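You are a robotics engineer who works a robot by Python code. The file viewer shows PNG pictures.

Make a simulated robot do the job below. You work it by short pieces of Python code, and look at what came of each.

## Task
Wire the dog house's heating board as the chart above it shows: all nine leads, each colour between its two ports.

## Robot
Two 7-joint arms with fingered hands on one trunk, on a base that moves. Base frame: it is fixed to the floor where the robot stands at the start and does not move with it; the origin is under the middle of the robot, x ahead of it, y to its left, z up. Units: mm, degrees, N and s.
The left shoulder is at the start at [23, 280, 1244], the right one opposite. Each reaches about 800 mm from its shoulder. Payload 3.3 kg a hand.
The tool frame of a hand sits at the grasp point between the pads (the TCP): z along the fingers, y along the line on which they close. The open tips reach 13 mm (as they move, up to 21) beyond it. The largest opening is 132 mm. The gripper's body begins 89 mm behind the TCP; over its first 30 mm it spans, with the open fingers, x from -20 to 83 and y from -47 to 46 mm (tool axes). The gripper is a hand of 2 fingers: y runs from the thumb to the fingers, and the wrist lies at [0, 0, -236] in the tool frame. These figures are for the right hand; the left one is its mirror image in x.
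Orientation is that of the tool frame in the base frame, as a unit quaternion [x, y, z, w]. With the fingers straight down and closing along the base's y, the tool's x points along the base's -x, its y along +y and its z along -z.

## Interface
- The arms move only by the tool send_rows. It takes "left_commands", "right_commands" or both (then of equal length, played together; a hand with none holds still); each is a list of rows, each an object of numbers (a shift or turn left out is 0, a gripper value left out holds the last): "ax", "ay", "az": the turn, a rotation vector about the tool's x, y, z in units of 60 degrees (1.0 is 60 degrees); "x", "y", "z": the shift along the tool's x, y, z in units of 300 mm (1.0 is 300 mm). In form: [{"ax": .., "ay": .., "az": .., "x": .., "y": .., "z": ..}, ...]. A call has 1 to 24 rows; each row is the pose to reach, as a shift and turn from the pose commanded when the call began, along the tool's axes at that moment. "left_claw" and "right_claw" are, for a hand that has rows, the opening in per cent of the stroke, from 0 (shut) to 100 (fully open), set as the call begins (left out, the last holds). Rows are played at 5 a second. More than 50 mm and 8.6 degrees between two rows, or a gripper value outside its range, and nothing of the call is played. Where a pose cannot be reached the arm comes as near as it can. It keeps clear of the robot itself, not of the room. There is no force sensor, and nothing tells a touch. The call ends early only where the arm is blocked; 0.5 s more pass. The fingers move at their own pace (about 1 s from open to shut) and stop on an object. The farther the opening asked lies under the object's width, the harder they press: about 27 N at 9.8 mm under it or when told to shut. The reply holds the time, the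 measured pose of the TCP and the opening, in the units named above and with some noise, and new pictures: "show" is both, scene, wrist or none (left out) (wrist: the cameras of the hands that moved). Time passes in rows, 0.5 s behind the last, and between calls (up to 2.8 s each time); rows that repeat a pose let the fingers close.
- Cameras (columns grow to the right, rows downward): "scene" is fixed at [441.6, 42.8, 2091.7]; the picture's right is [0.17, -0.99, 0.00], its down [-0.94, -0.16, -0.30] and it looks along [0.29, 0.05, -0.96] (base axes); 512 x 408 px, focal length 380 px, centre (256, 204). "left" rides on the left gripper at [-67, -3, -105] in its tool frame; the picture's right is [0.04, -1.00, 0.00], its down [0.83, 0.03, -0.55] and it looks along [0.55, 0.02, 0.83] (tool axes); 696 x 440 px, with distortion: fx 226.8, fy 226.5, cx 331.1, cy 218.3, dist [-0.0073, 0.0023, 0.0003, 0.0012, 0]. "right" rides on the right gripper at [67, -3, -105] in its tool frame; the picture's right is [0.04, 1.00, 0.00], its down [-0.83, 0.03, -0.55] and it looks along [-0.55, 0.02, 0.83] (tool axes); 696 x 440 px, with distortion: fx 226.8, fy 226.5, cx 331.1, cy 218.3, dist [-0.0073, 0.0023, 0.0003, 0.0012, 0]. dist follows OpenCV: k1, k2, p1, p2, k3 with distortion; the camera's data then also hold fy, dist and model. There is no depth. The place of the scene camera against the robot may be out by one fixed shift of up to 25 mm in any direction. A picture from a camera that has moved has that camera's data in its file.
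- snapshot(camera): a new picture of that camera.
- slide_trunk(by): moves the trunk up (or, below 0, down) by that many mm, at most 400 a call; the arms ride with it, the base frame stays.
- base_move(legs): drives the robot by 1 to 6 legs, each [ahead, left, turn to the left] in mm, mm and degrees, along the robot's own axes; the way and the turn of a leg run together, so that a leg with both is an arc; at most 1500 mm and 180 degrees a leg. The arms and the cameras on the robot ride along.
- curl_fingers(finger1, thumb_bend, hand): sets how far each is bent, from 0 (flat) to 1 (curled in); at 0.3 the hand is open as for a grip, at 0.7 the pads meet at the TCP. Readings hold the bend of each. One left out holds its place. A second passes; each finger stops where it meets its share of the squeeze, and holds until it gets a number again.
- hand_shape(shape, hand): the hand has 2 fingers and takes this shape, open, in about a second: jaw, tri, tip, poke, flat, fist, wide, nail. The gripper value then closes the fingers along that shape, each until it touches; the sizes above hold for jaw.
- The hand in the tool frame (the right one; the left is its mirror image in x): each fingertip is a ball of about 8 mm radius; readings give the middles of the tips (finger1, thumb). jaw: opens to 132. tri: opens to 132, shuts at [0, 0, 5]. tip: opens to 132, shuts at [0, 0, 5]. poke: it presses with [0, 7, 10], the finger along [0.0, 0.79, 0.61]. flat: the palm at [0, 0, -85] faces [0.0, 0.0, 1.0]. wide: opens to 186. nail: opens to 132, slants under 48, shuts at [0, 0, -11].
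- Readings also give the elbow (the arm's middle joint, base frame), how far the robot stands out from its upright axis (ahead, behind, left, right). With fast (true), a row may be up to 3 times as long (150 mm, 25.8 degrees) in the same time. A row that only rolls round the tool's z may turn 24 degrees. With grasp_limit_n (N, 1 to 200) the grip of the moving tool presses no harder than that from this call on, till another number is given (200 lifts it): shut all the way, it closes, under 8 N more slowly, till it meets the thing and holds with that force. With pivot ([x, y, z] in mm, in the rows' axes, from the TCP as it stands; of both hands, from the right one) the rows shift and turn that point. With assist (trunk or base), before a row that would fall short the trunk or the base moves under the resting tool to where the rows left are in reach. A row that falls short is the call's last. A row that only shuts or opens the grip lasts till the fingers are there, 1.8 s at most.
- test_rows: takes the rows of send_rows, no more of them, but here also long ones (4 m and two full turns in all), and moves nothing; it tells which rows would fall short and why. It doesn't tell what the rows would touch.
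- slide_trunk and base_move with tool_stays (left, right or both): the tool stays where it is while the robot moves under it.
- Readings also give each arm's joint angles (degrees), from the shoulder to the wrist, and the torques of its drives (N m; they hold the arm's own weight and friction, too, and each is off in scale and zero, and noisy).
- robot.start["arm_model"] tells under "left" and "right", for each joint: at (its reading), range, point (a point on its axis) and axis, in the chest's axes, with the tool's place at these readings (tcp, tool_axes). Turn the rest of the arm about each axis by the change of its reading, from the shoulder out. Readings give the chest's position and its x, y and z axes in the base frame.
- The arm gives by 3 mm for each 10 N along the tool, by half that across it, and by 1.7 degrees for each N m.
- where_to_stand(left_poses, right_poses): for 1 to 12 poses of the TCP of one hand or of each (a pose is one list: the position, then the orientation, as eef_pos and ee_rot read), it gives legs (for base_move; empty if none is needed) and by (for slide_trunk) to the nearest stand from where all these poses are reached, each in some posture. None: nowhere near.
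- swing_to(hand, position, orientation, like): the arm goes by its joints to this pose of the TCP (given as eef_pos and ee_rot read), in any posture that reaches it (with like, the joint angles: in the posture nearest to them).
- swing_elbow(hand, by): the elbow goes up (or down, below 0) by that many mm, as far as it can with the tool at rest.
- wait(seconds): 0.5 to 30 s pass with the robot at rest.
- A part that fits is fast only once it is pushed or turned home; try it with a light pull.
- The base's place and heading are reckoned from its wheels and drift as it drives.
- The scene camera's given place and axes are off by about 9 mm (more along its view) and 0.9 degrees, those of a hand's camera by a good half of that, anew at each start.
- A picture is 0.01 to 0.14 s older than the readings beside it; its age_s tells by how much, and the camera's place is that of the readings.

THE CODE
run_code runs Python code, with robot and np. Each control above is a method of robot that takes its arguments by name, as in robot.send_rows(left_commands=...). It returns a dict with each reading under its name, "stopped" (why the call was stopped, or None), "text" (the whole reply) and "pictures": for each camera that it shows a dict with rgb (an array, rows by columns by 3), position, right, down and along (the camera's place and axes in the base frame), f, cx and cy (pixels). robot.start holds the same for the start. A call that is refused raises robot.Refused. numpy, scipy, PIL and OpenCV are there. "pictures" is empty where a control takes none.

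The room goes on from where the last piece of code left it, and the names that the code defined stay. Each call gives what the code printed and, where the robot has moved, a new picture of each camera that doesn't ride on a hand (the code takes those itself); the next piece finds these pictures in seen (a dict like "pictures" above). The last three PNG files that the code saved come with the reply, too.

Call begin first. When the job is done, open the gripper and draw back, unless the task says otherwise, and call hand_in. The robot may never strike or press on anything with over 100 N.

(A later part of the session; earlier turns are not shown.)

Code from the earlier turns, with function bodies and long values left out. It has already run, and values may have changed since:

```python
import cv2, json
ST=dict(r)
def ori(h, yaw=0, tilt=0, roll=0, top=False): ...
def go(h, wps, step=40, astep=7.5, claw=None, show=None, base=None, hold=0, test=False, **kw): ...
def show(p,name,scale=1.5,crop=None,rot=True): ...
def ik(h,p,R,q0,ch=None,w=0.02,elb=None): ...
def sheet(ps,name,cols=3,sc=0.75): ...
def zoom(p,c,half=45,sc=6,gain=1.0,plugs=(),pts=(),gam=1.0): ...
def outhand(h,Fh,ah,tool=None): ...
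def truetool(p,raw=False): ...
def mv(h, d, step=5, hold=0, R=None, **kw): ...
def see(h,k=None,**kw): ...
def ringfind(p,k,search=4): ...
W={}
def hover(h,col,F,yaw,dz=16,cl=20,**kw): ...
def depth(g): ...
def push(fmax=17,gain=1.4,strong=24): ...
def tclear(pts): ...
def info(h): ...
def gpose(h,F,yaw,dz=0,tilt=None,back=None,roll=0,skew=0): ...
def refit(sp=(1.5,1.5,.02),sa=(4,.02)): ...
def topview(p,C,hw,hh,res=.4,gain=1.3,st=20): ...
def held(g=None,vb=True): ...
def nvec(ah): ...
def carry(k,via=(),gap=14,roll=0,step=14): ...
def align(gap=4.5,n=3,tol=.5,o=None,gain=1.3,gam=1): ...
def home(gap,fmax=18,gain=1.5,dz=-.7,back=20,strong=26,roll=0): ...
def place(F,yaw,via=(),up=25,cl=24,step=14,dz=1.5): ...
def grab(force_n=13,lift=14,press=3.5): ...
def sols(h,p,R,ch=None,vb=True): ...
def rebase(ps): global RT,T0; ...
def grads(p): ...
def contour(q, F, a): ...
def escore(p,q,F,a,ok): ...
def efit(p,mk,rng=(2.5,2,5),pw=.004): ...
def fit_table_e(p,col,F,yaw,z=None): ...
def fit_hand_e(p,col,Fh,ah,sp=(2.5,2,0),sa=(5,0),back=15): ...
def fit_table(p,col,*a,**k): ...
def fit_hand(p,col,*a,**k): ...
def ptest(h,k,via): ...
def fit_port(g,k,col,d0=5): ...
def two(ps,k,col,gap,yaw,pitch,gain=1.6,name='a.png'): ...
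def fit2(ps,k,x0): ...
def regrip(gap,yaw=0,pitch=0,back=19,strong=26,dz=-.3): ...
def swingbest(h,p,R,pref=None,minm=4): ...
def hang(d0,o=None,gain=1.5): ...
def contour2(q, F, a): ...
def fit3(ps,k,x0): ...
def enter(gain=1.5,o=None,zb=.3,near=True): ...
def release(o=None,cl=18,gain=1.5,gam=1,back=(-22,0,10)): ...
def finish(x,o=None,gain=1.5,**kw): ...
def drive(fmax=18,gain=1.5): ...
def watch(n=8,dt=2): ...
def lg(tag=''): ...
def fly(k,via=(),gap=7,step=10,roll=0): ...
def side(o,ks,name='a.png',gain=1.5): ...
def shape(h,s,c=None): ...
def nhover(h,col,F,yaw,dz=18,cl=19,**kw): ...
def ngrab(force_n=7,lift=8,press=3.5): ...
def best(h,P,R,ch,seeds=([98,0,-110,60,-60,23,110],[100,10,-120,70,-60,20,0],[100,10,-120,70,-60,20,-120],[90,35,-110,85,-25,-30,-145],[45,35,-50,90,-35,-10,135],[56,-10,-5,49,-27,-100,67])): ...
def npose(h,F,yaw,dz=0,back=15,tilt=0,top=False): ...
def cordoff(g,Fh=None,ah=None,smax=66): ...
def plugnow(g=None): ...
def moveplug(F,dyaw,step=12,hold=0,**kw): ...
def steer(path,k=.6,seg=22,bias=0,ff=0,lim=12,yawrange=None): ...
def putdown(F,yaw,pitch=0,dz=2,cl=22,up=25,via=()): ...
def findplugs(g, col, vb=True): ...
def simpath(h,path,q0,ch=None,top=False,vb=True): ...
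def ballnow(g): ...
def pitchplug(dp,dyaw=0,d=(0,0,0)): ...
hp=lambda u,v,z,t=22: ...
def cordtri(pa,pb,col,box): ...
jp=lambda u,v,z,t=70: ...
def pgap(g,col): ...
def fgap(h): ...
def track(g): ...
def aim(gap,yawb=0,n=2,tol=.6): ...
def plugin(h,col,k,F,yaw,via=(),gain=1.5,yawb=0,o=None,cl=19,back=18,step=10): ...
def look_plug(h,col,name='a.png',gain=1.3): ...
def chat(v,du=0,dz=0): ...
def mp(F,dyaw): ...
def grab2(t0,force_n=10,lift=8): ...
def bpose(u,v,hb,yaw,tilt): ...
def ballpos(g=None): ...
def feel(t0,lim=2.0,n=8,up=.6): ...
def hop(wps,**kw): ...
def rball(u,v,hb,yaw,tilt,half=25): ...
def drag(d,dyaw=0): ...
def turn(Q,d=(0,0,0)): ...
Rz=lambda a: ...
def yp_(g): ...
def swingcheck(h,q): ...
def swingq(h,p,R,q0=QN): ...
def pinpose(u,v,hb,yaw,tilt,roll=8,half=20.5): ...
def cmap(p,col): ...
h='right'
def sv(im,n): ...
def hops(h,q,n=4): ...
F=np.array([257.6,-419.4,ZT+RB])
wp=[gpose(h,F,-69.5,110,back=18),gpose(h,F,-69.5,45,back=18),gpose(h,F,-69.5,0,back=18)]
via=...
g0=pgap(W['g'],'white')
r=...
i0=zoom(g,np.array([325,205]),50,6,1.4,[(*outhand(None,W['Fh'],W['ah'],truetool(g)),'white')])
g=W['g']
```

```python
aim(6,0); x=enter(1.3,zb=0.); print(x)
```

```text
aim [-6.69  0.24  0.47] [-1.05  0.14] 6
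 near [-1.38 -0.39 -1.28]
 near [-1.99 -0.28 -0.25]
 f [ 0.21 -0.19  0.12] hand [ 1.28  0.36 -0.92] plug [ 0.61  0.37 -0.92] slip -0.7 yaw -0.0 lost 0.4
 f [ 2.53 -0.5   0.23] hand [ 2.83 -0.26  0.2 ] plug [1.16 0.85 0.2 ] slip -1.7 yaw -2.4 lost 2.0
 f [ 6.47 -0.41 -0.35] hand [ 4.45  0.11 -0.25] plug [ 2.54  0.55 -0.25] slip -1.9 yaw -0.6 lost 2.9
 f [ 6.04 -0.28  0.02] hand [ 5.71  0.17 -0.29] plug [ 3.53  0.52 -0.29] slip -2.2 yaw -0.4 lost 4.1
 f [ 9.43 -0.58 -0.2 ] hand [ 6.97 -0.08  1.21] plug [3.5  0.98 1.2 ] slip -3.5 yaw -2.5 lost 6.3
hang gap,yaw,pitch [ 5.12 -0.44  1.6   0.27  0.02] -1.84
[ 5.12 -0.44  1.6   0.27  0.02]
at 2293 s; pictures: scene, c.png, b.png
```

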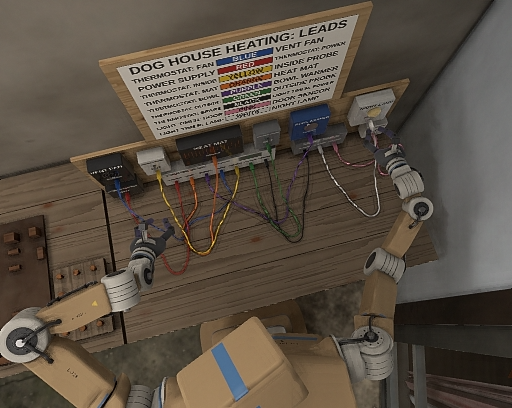

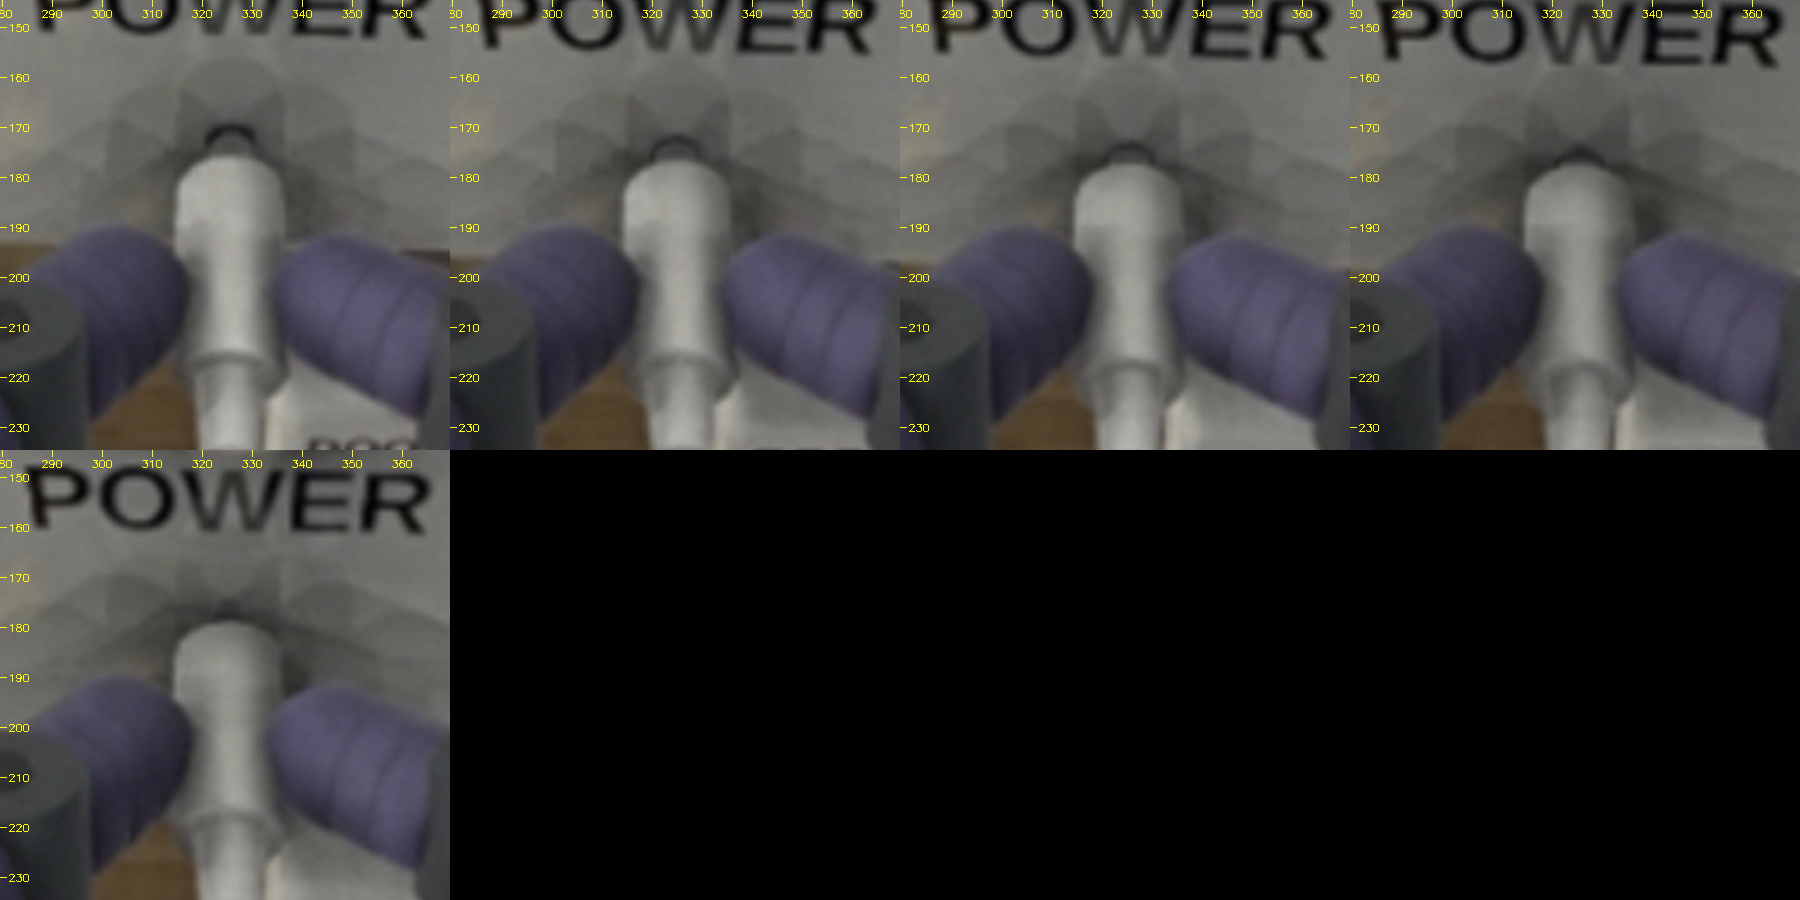

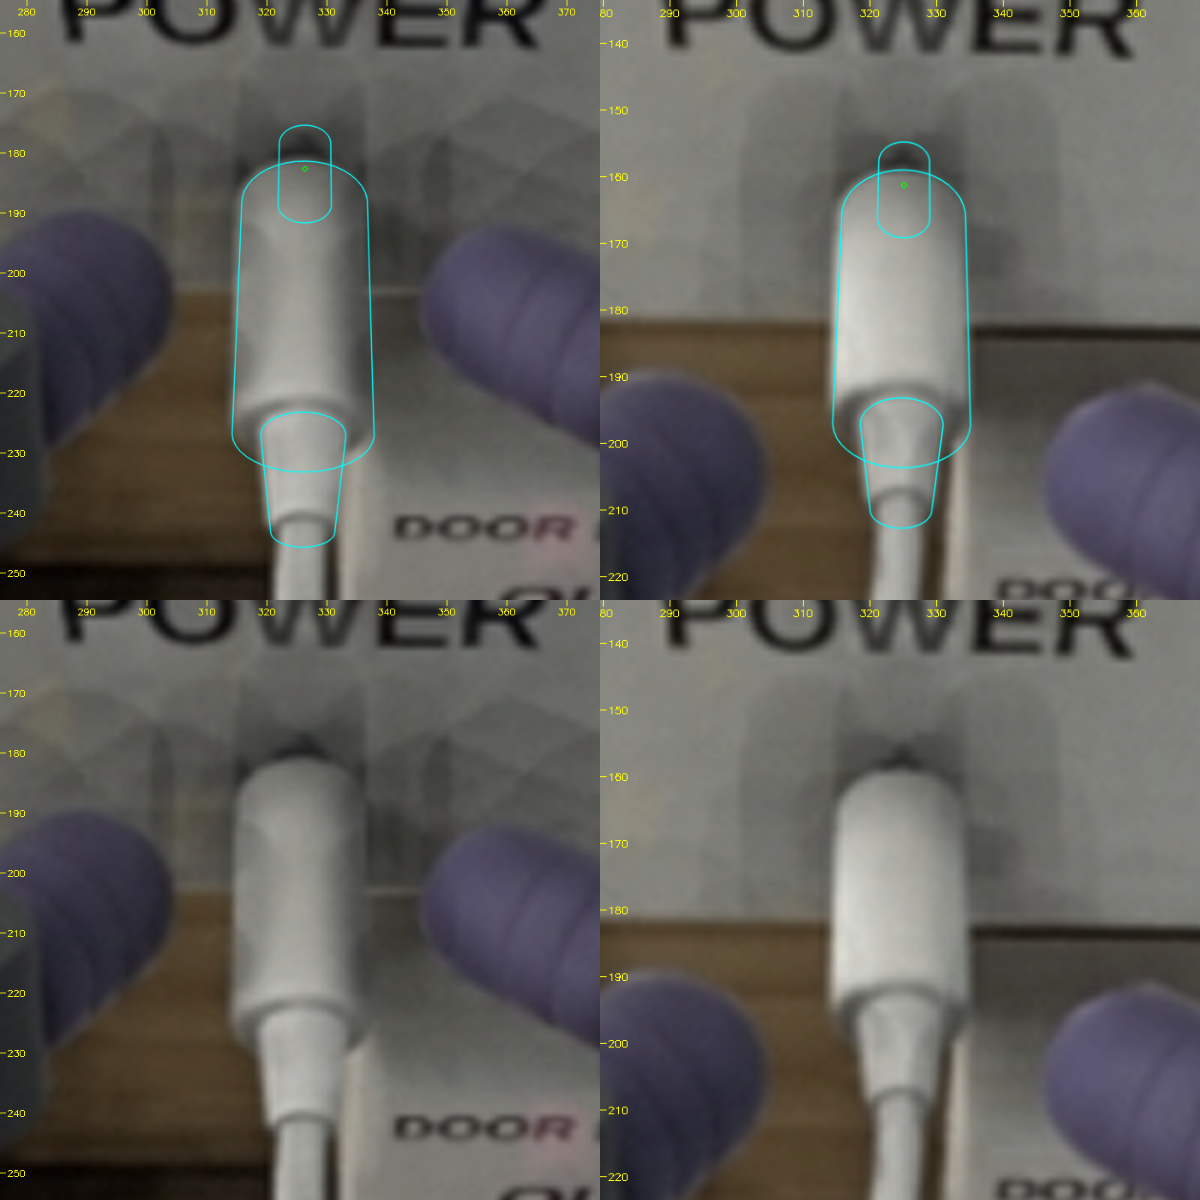

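```python
ok=finish(x,None,1.3,back=20,tilt=66); print(ok)
```

```text
regrip off [-0.44  0.4   0.4 ] 5
closed [-1.07  0.53  0.28] 9.3
 f [ 5.11 -0.6   0.83] hand [-4.26 -0.8   1.65] plug gap 6.1 slip -1.8
 f [10.05 -0.85  0.35] hand [-3.45 -1.12  1.43] plug gap 5.5 slip -2.0
 f [9.12 0.01 0.18] hand [ 0.02 -0.65  0.62] plug gap 2.0 slip -2.0
 f [13.62 -0.06 -0.23] hand [ 1.19 -0.57  0.17] plug gap 2.5 slip -3.6
 f [17.99 -1.19  0.14] hand [ 1.7  -0.53  0.42] plug gap 1.5 slip -3.2
 f [24.52 -1.13  0.38] hand [ 2.36 -0.51  0.48] plug gap 1.2 slip -3.5
unloaded 9.5 [12.25 -0.28  0.03]
hang gap,yaw,pitch [ 10.25   0.58 -14.88   0.18  -0.01] -1.56
True
at 2304 s; pictures: scene, a.png, b.png
```

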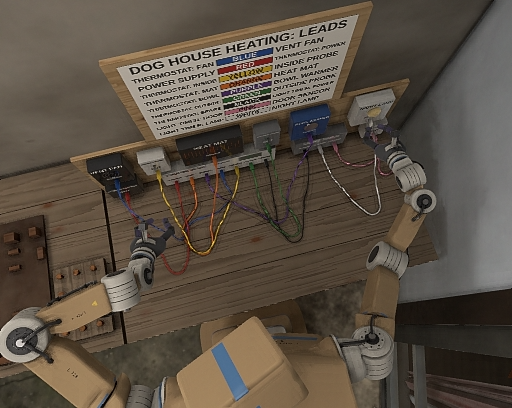

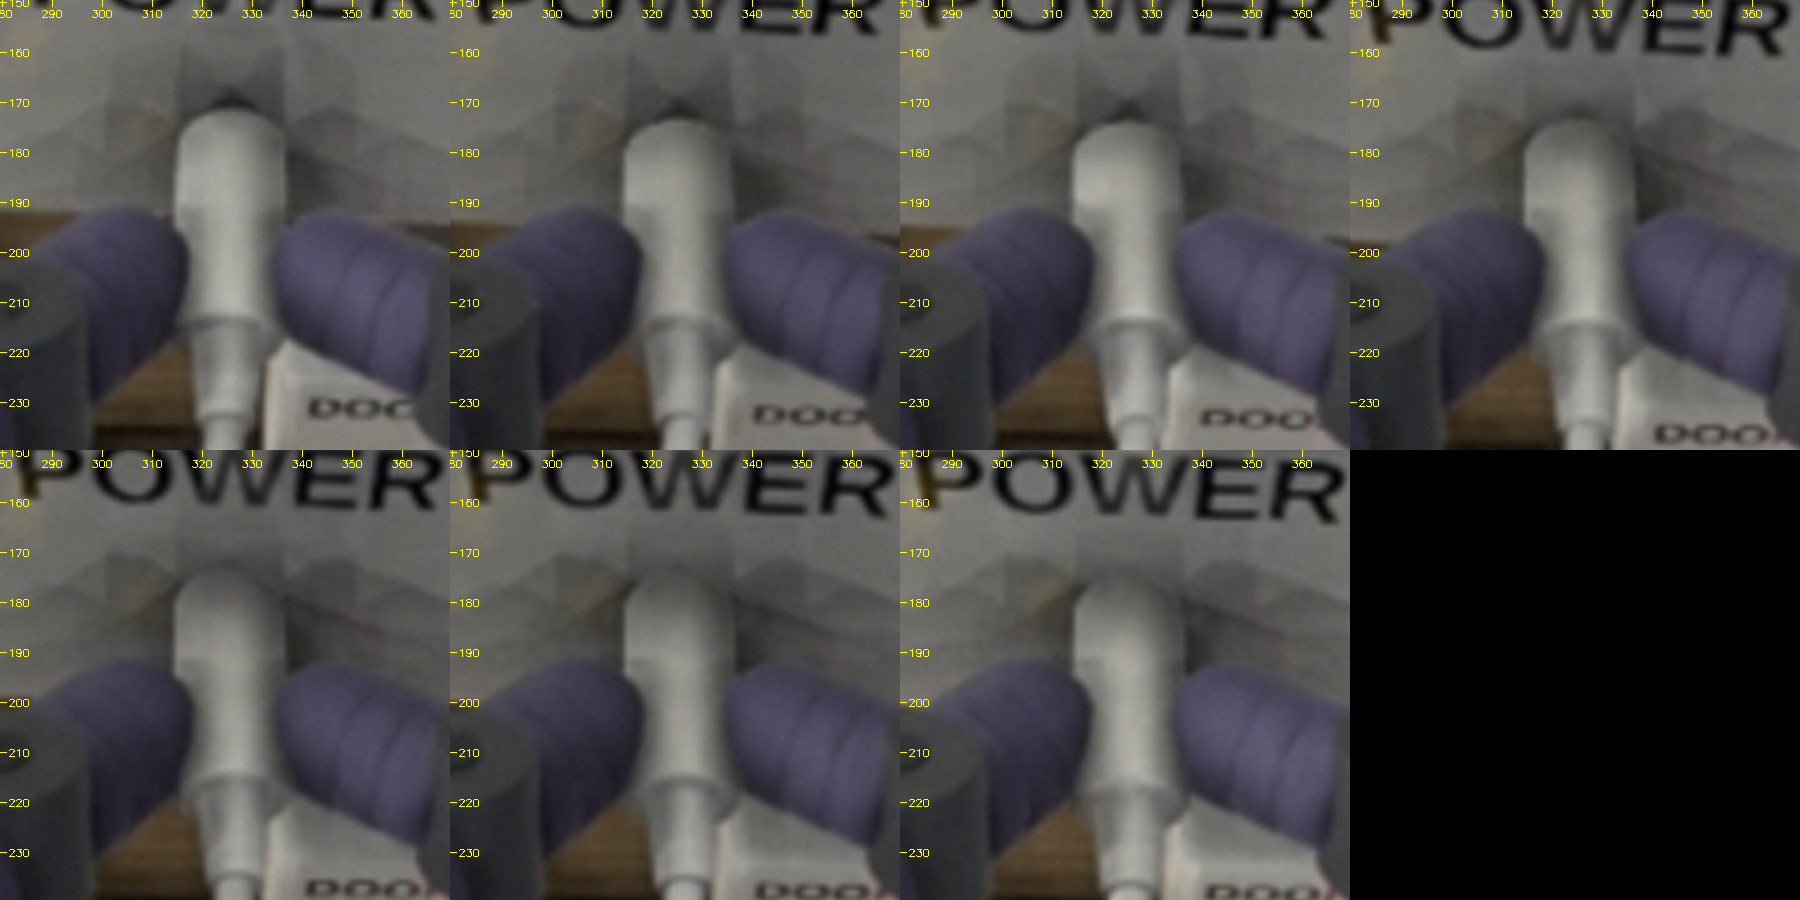

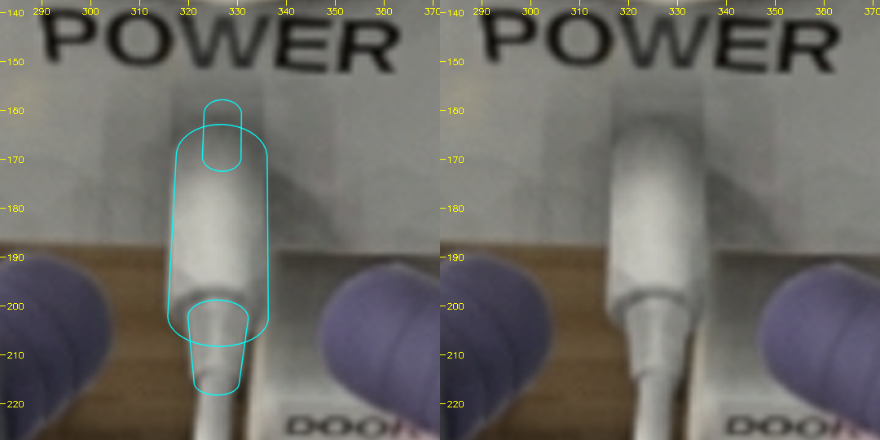

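```python
mv(h,[-45,0,45],step=15);info(h)
wp=[(np.array([370,-340,1040.]),ori(h,-25,70,top=True)),(np.array([400,-320,1035.]),ori(h,-55,72,top=True))]
print(go(h,wp,test=True)['text'].split('\n')[0])
q=np.array(ST[h+'_joint angles'])
for P,R in wp:
    q,e,pts,m=ik(h,P,R,q,w=.03);print(q.round(0),e,pts[3].round(0),m,P+R@[67,-3,-105],P+R@[0,60,-60],P+R@[0,-60,-60],P-236*R[:,2])
```

```text
right p [ 388. -387. 1042.] z [ 0.91 -0.   -0.41] w 25.5 q [ 52  31  37  71 -72 -53 122] elb [   6. -271. 1022.] table 145 wall 245
every row is in reach
[ 32.  30.   4. 105. -14. -69. 126.] 0.0513930372576287 [ -44. -259.  957.] 39.14828177108542 [ 302.61 -305.27 1138.87] [ 293.54 -370.55 1060.52] [ 344.26 -261.79 1060.52] [ 169.01 -246.28 1120.72]
[ 72.  36. -76.  77.  38. -93. 144.] 0.07832646943980524 [  46. -261. 1080.] 21.981769268869016 [ 357.05 -253.44 1131.17] [ 318.12 -307.67 1053.54] [ 416.42 -238.84 1053.54] [ 271.26 -136.14 1107.93]
at 2305 s; pictures: scene
```

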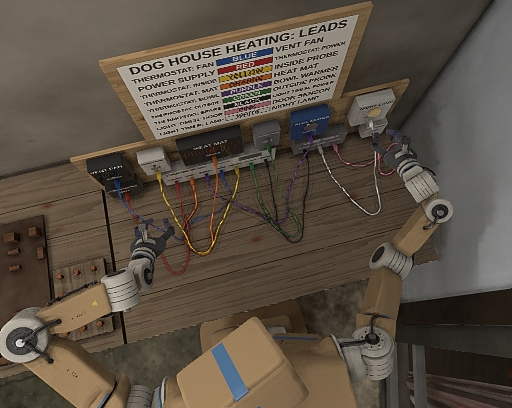

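```python
r=go(h,wp,step=15,astep=5,claw=10,hold=2);info(h)
o=see(h);side(o,[('lamp','white'),('door','pink'),('ldoor','pink'),('llamp','white')],'a.png',1.5);show(o,'b.png',2)
```

```text
right p [ 400. -322. 1033.] z [ 0.54 -0.78 -0.31] w 14.4 q [ 72  38 -75  80  31 -94 150] elb [  40. -265. 1085.] table 206 wall 265
right loc [-0.41  0.25  0.64] [-0.01  0.03 -0.02] n 8 rms 0.07 []
at 2308 s; pictures: scene, a.png, b.png
```

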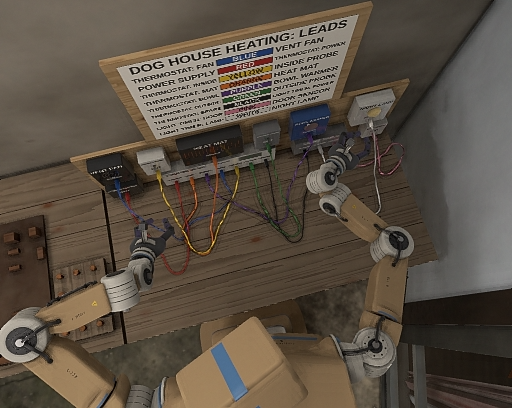

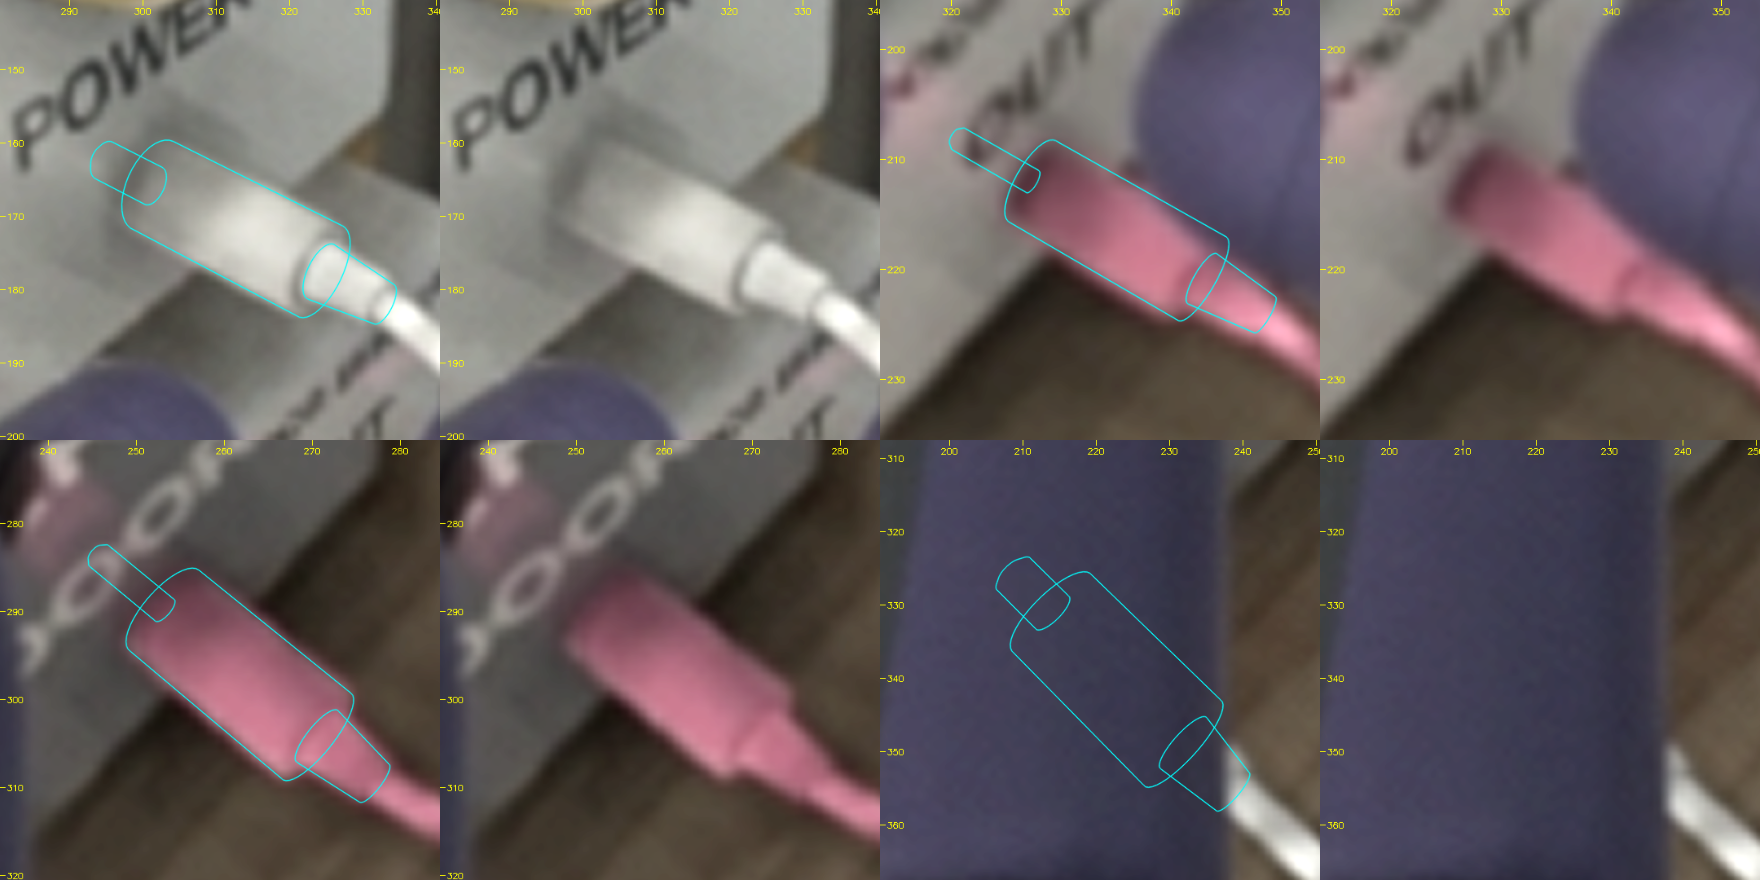

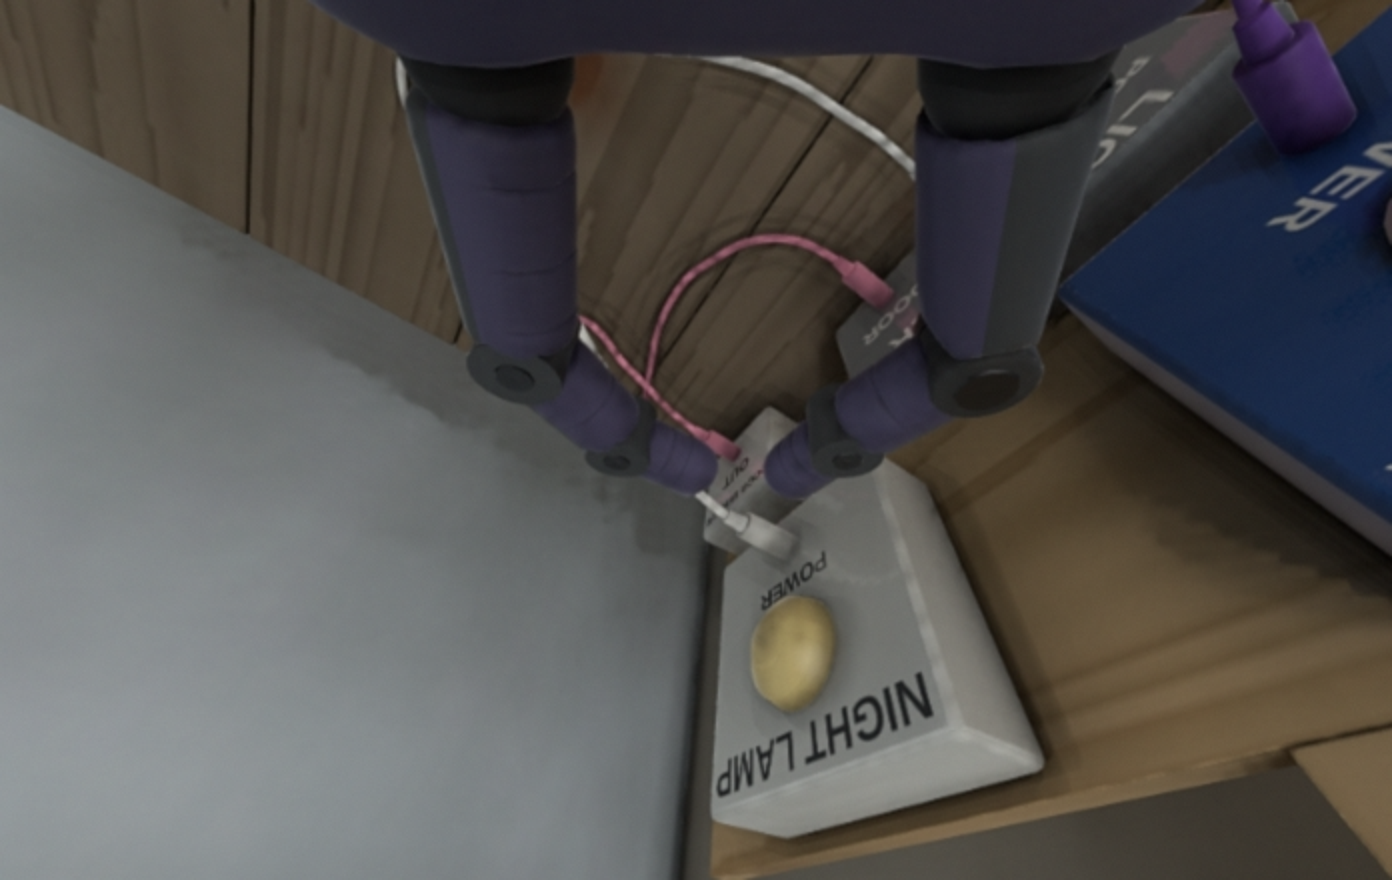

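```python
wp=[(np.array([385,-300,1050.]),ori(h,-40,72,top=True)),(np.array([390,-190,1050.]),ori(h,-42,72,top=True))]
t=go(h,wp,test=True)['text'].split('\n')[0];print(t)
if t.startswith('every'):
    r=go(h,wp,step=15,astep=5,hold=2);info(h)
    o=see(h);side(o,[('llamp','white'),('lpower','black'),('bowl','purple'),('ldoor','pink')],'a.png',1.7);show(o,'b.png',2)
```

```text
every row is in reach
right p [ 393. -188. 1052.] z [ 0.71 -0.64 -0.31] w 14.4 q [  78   33  -83   95   29 -103  154] elb [  59. -247. 1097.] table 224 wall 291
right loc [-0.39 -1.39 -0.07] [-0.09 -0.03 -0.08] n 13 rms 0.07 []
at 2312 s; pictures: scene, a.png, b.png
```

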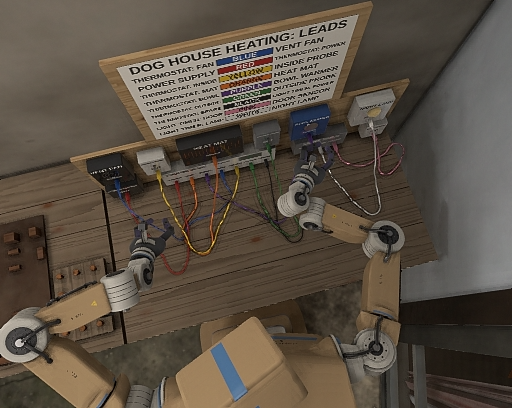

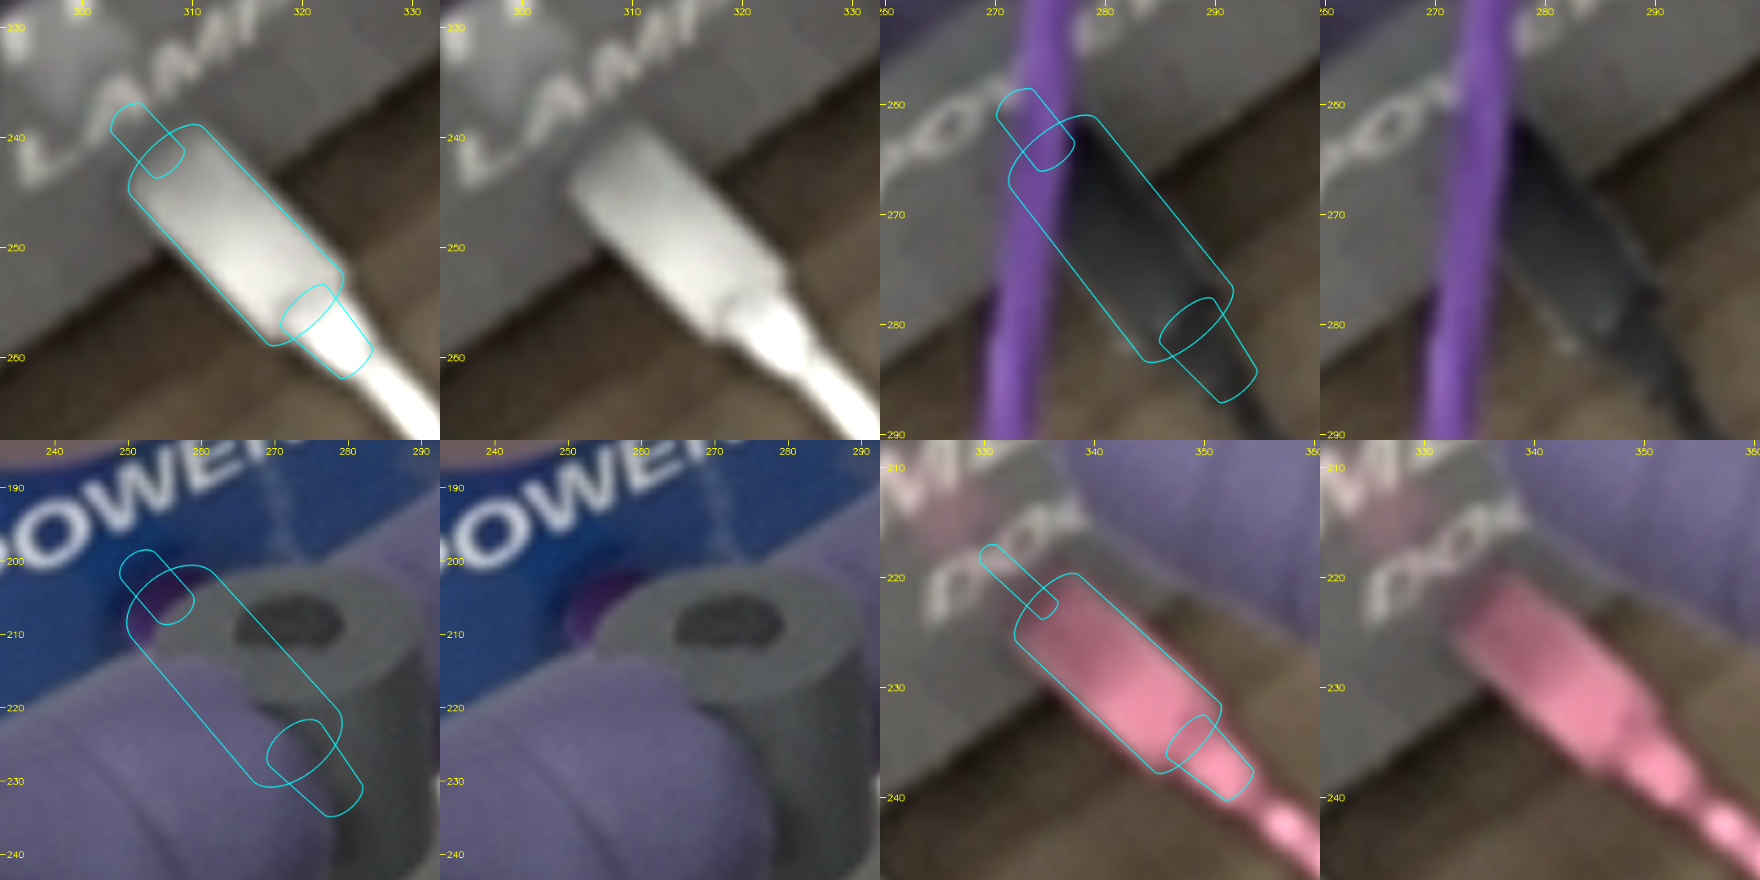

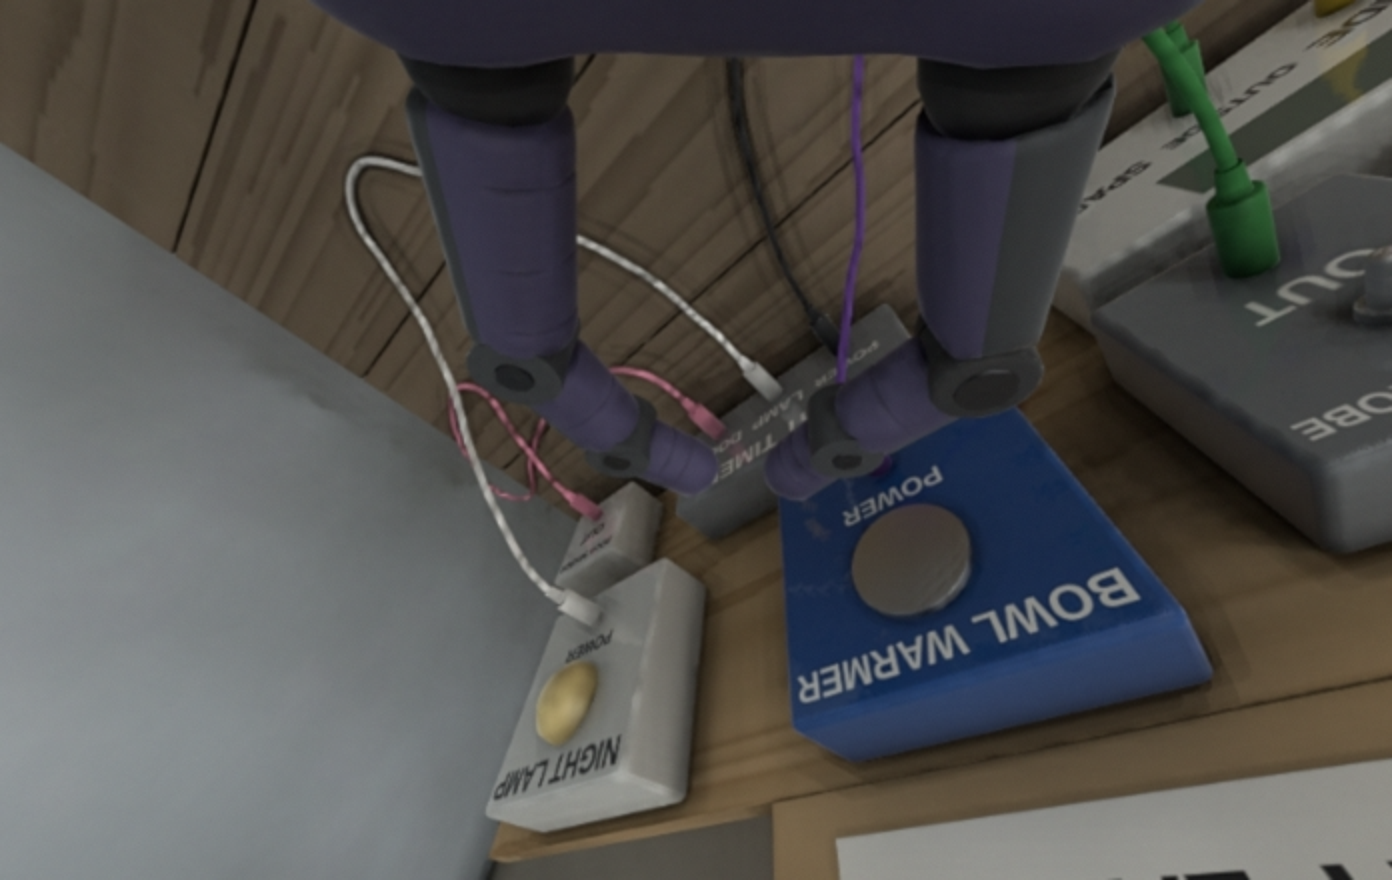

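```python
wp=[(np.array([380,-110,1052.]),ori(h,-30,72,top=True))]
t=go(h,wp,test=True)['text'].split('\n')[0];print(t)
if t.startswith('every'):
    r=go(h,wp,step=15,astep=5,hold=2);info(h)
    o=see(h);side(o,[('bowl','purple'),('outprobe','green'),('lpower','black'),('tspare','black')],'a.png',1.7);show(o,'b.png',2)
```

```text
every row is in reach
right p [ 378. -109. 1052.] z [ 0.82 -0.48 -0.31] w 14.4 q [  78   30  -84  104   24 -103  157] elb [  67. -230. 1097.] table 220 wall 310
right loc [-0.99 -0.08  0.56] [-0.   -0.03 -0.05] n 12 rms 0.07 []
at 2314 s; pictures: scene, a.png, b.png
```

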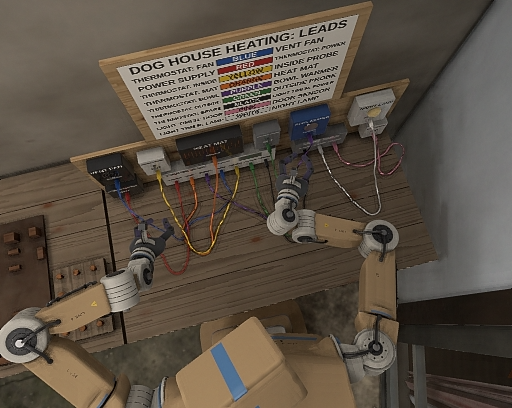

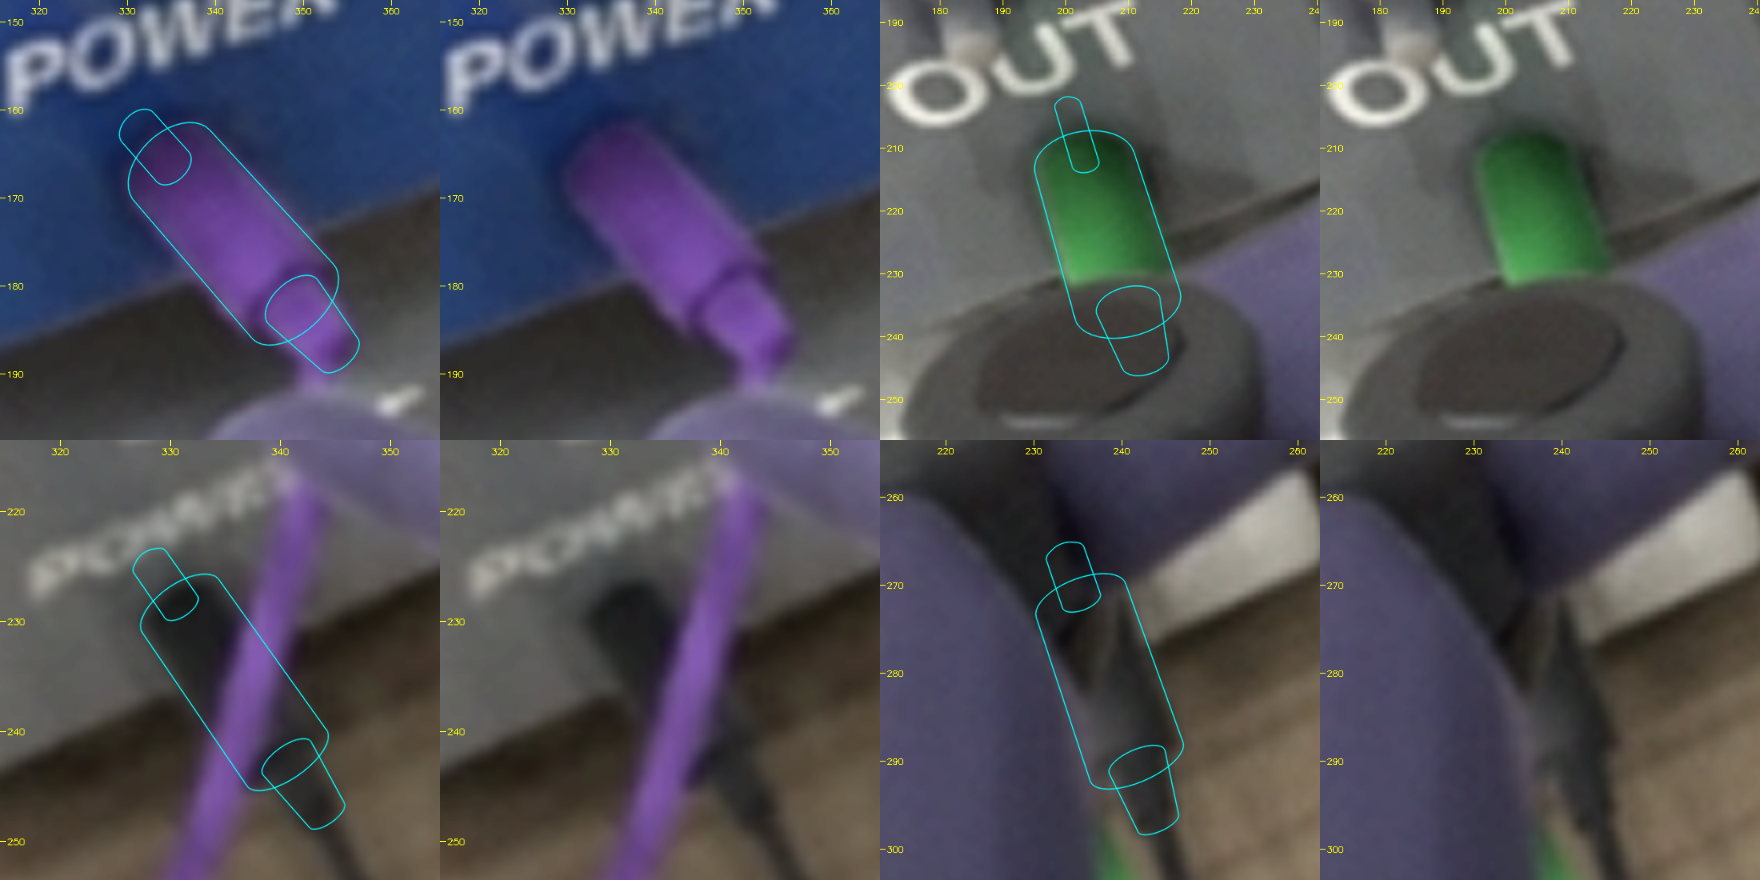

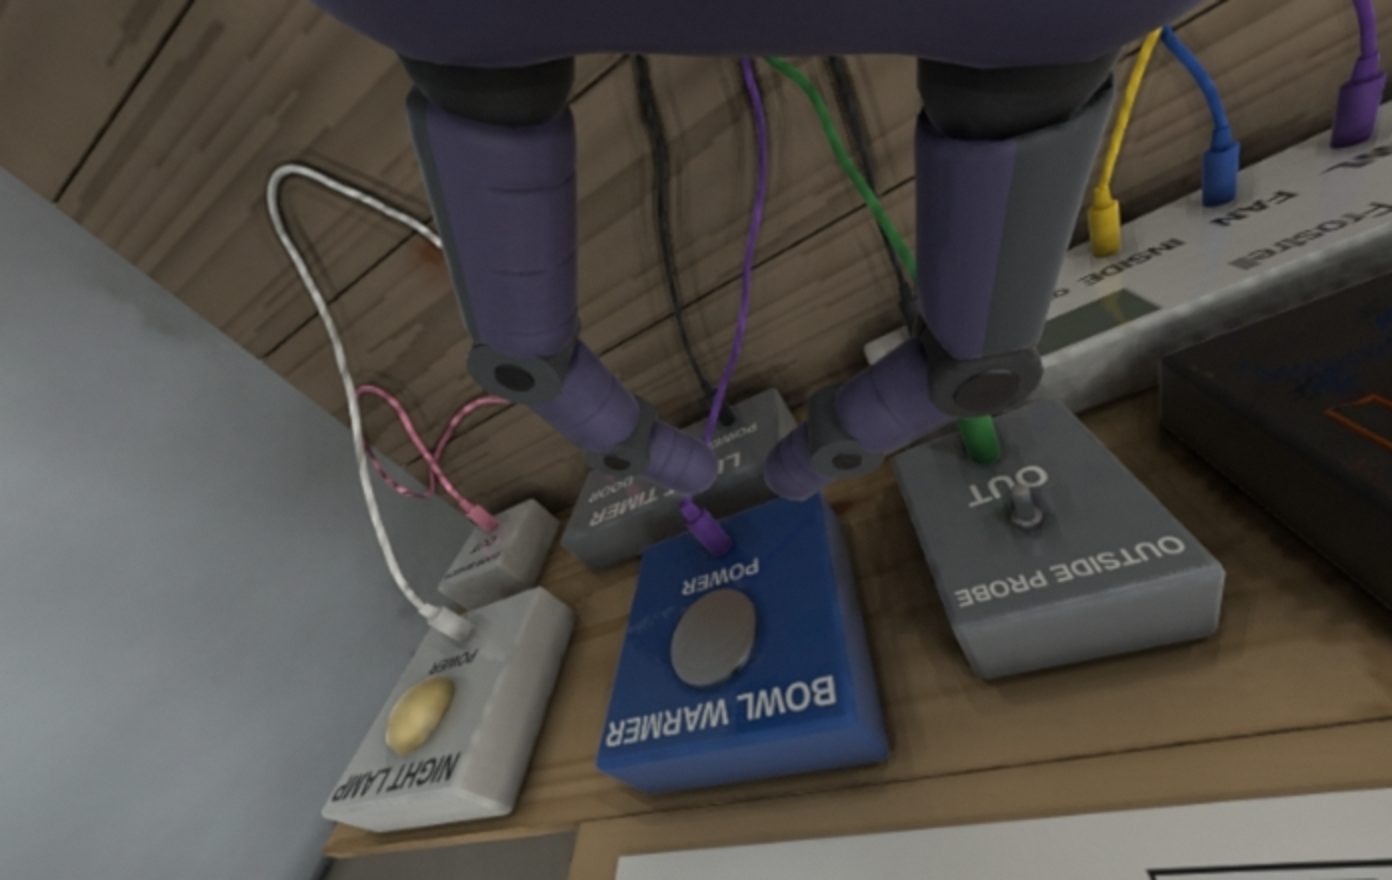

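```python
side(o,[('tin','yellow'),('tfan','blue'),('tbowl','purple'),('lamp','white')],'c.png',1.5)
wp=[(np.array([385,20,1052.]),ori(h,5,70,top=True))]
t=go(h,wp,test=True)['text'].split('\n')[0];print(t)
if t.startswith('every'):
    r=go(h,wp,step=15,astep=5,hold=2);info(h)
    o=see(h);side(o,[('tout','green'),('tspare','black'),('mat','orange'),('tmat','orange'),('tpower','red'),('inprobe','yellow')],'a.png',1.7);show(o,'b.png',2)
```

```text
every row is in reach
right p [ 383.   21. 1052.] z [ 0.93  0.09 -0.35] w 14.4 q [ 44  11 -36 111  12 -78 113] elb [  20. -151.  959.] table 85 wall 371
right loc [ 0.01 -0.61 -0.31] [-0.02  0.   -0.04] n 12 rms 0.07 []
at 2316 s; pictures: scene, c.png, a.png, b.png
```

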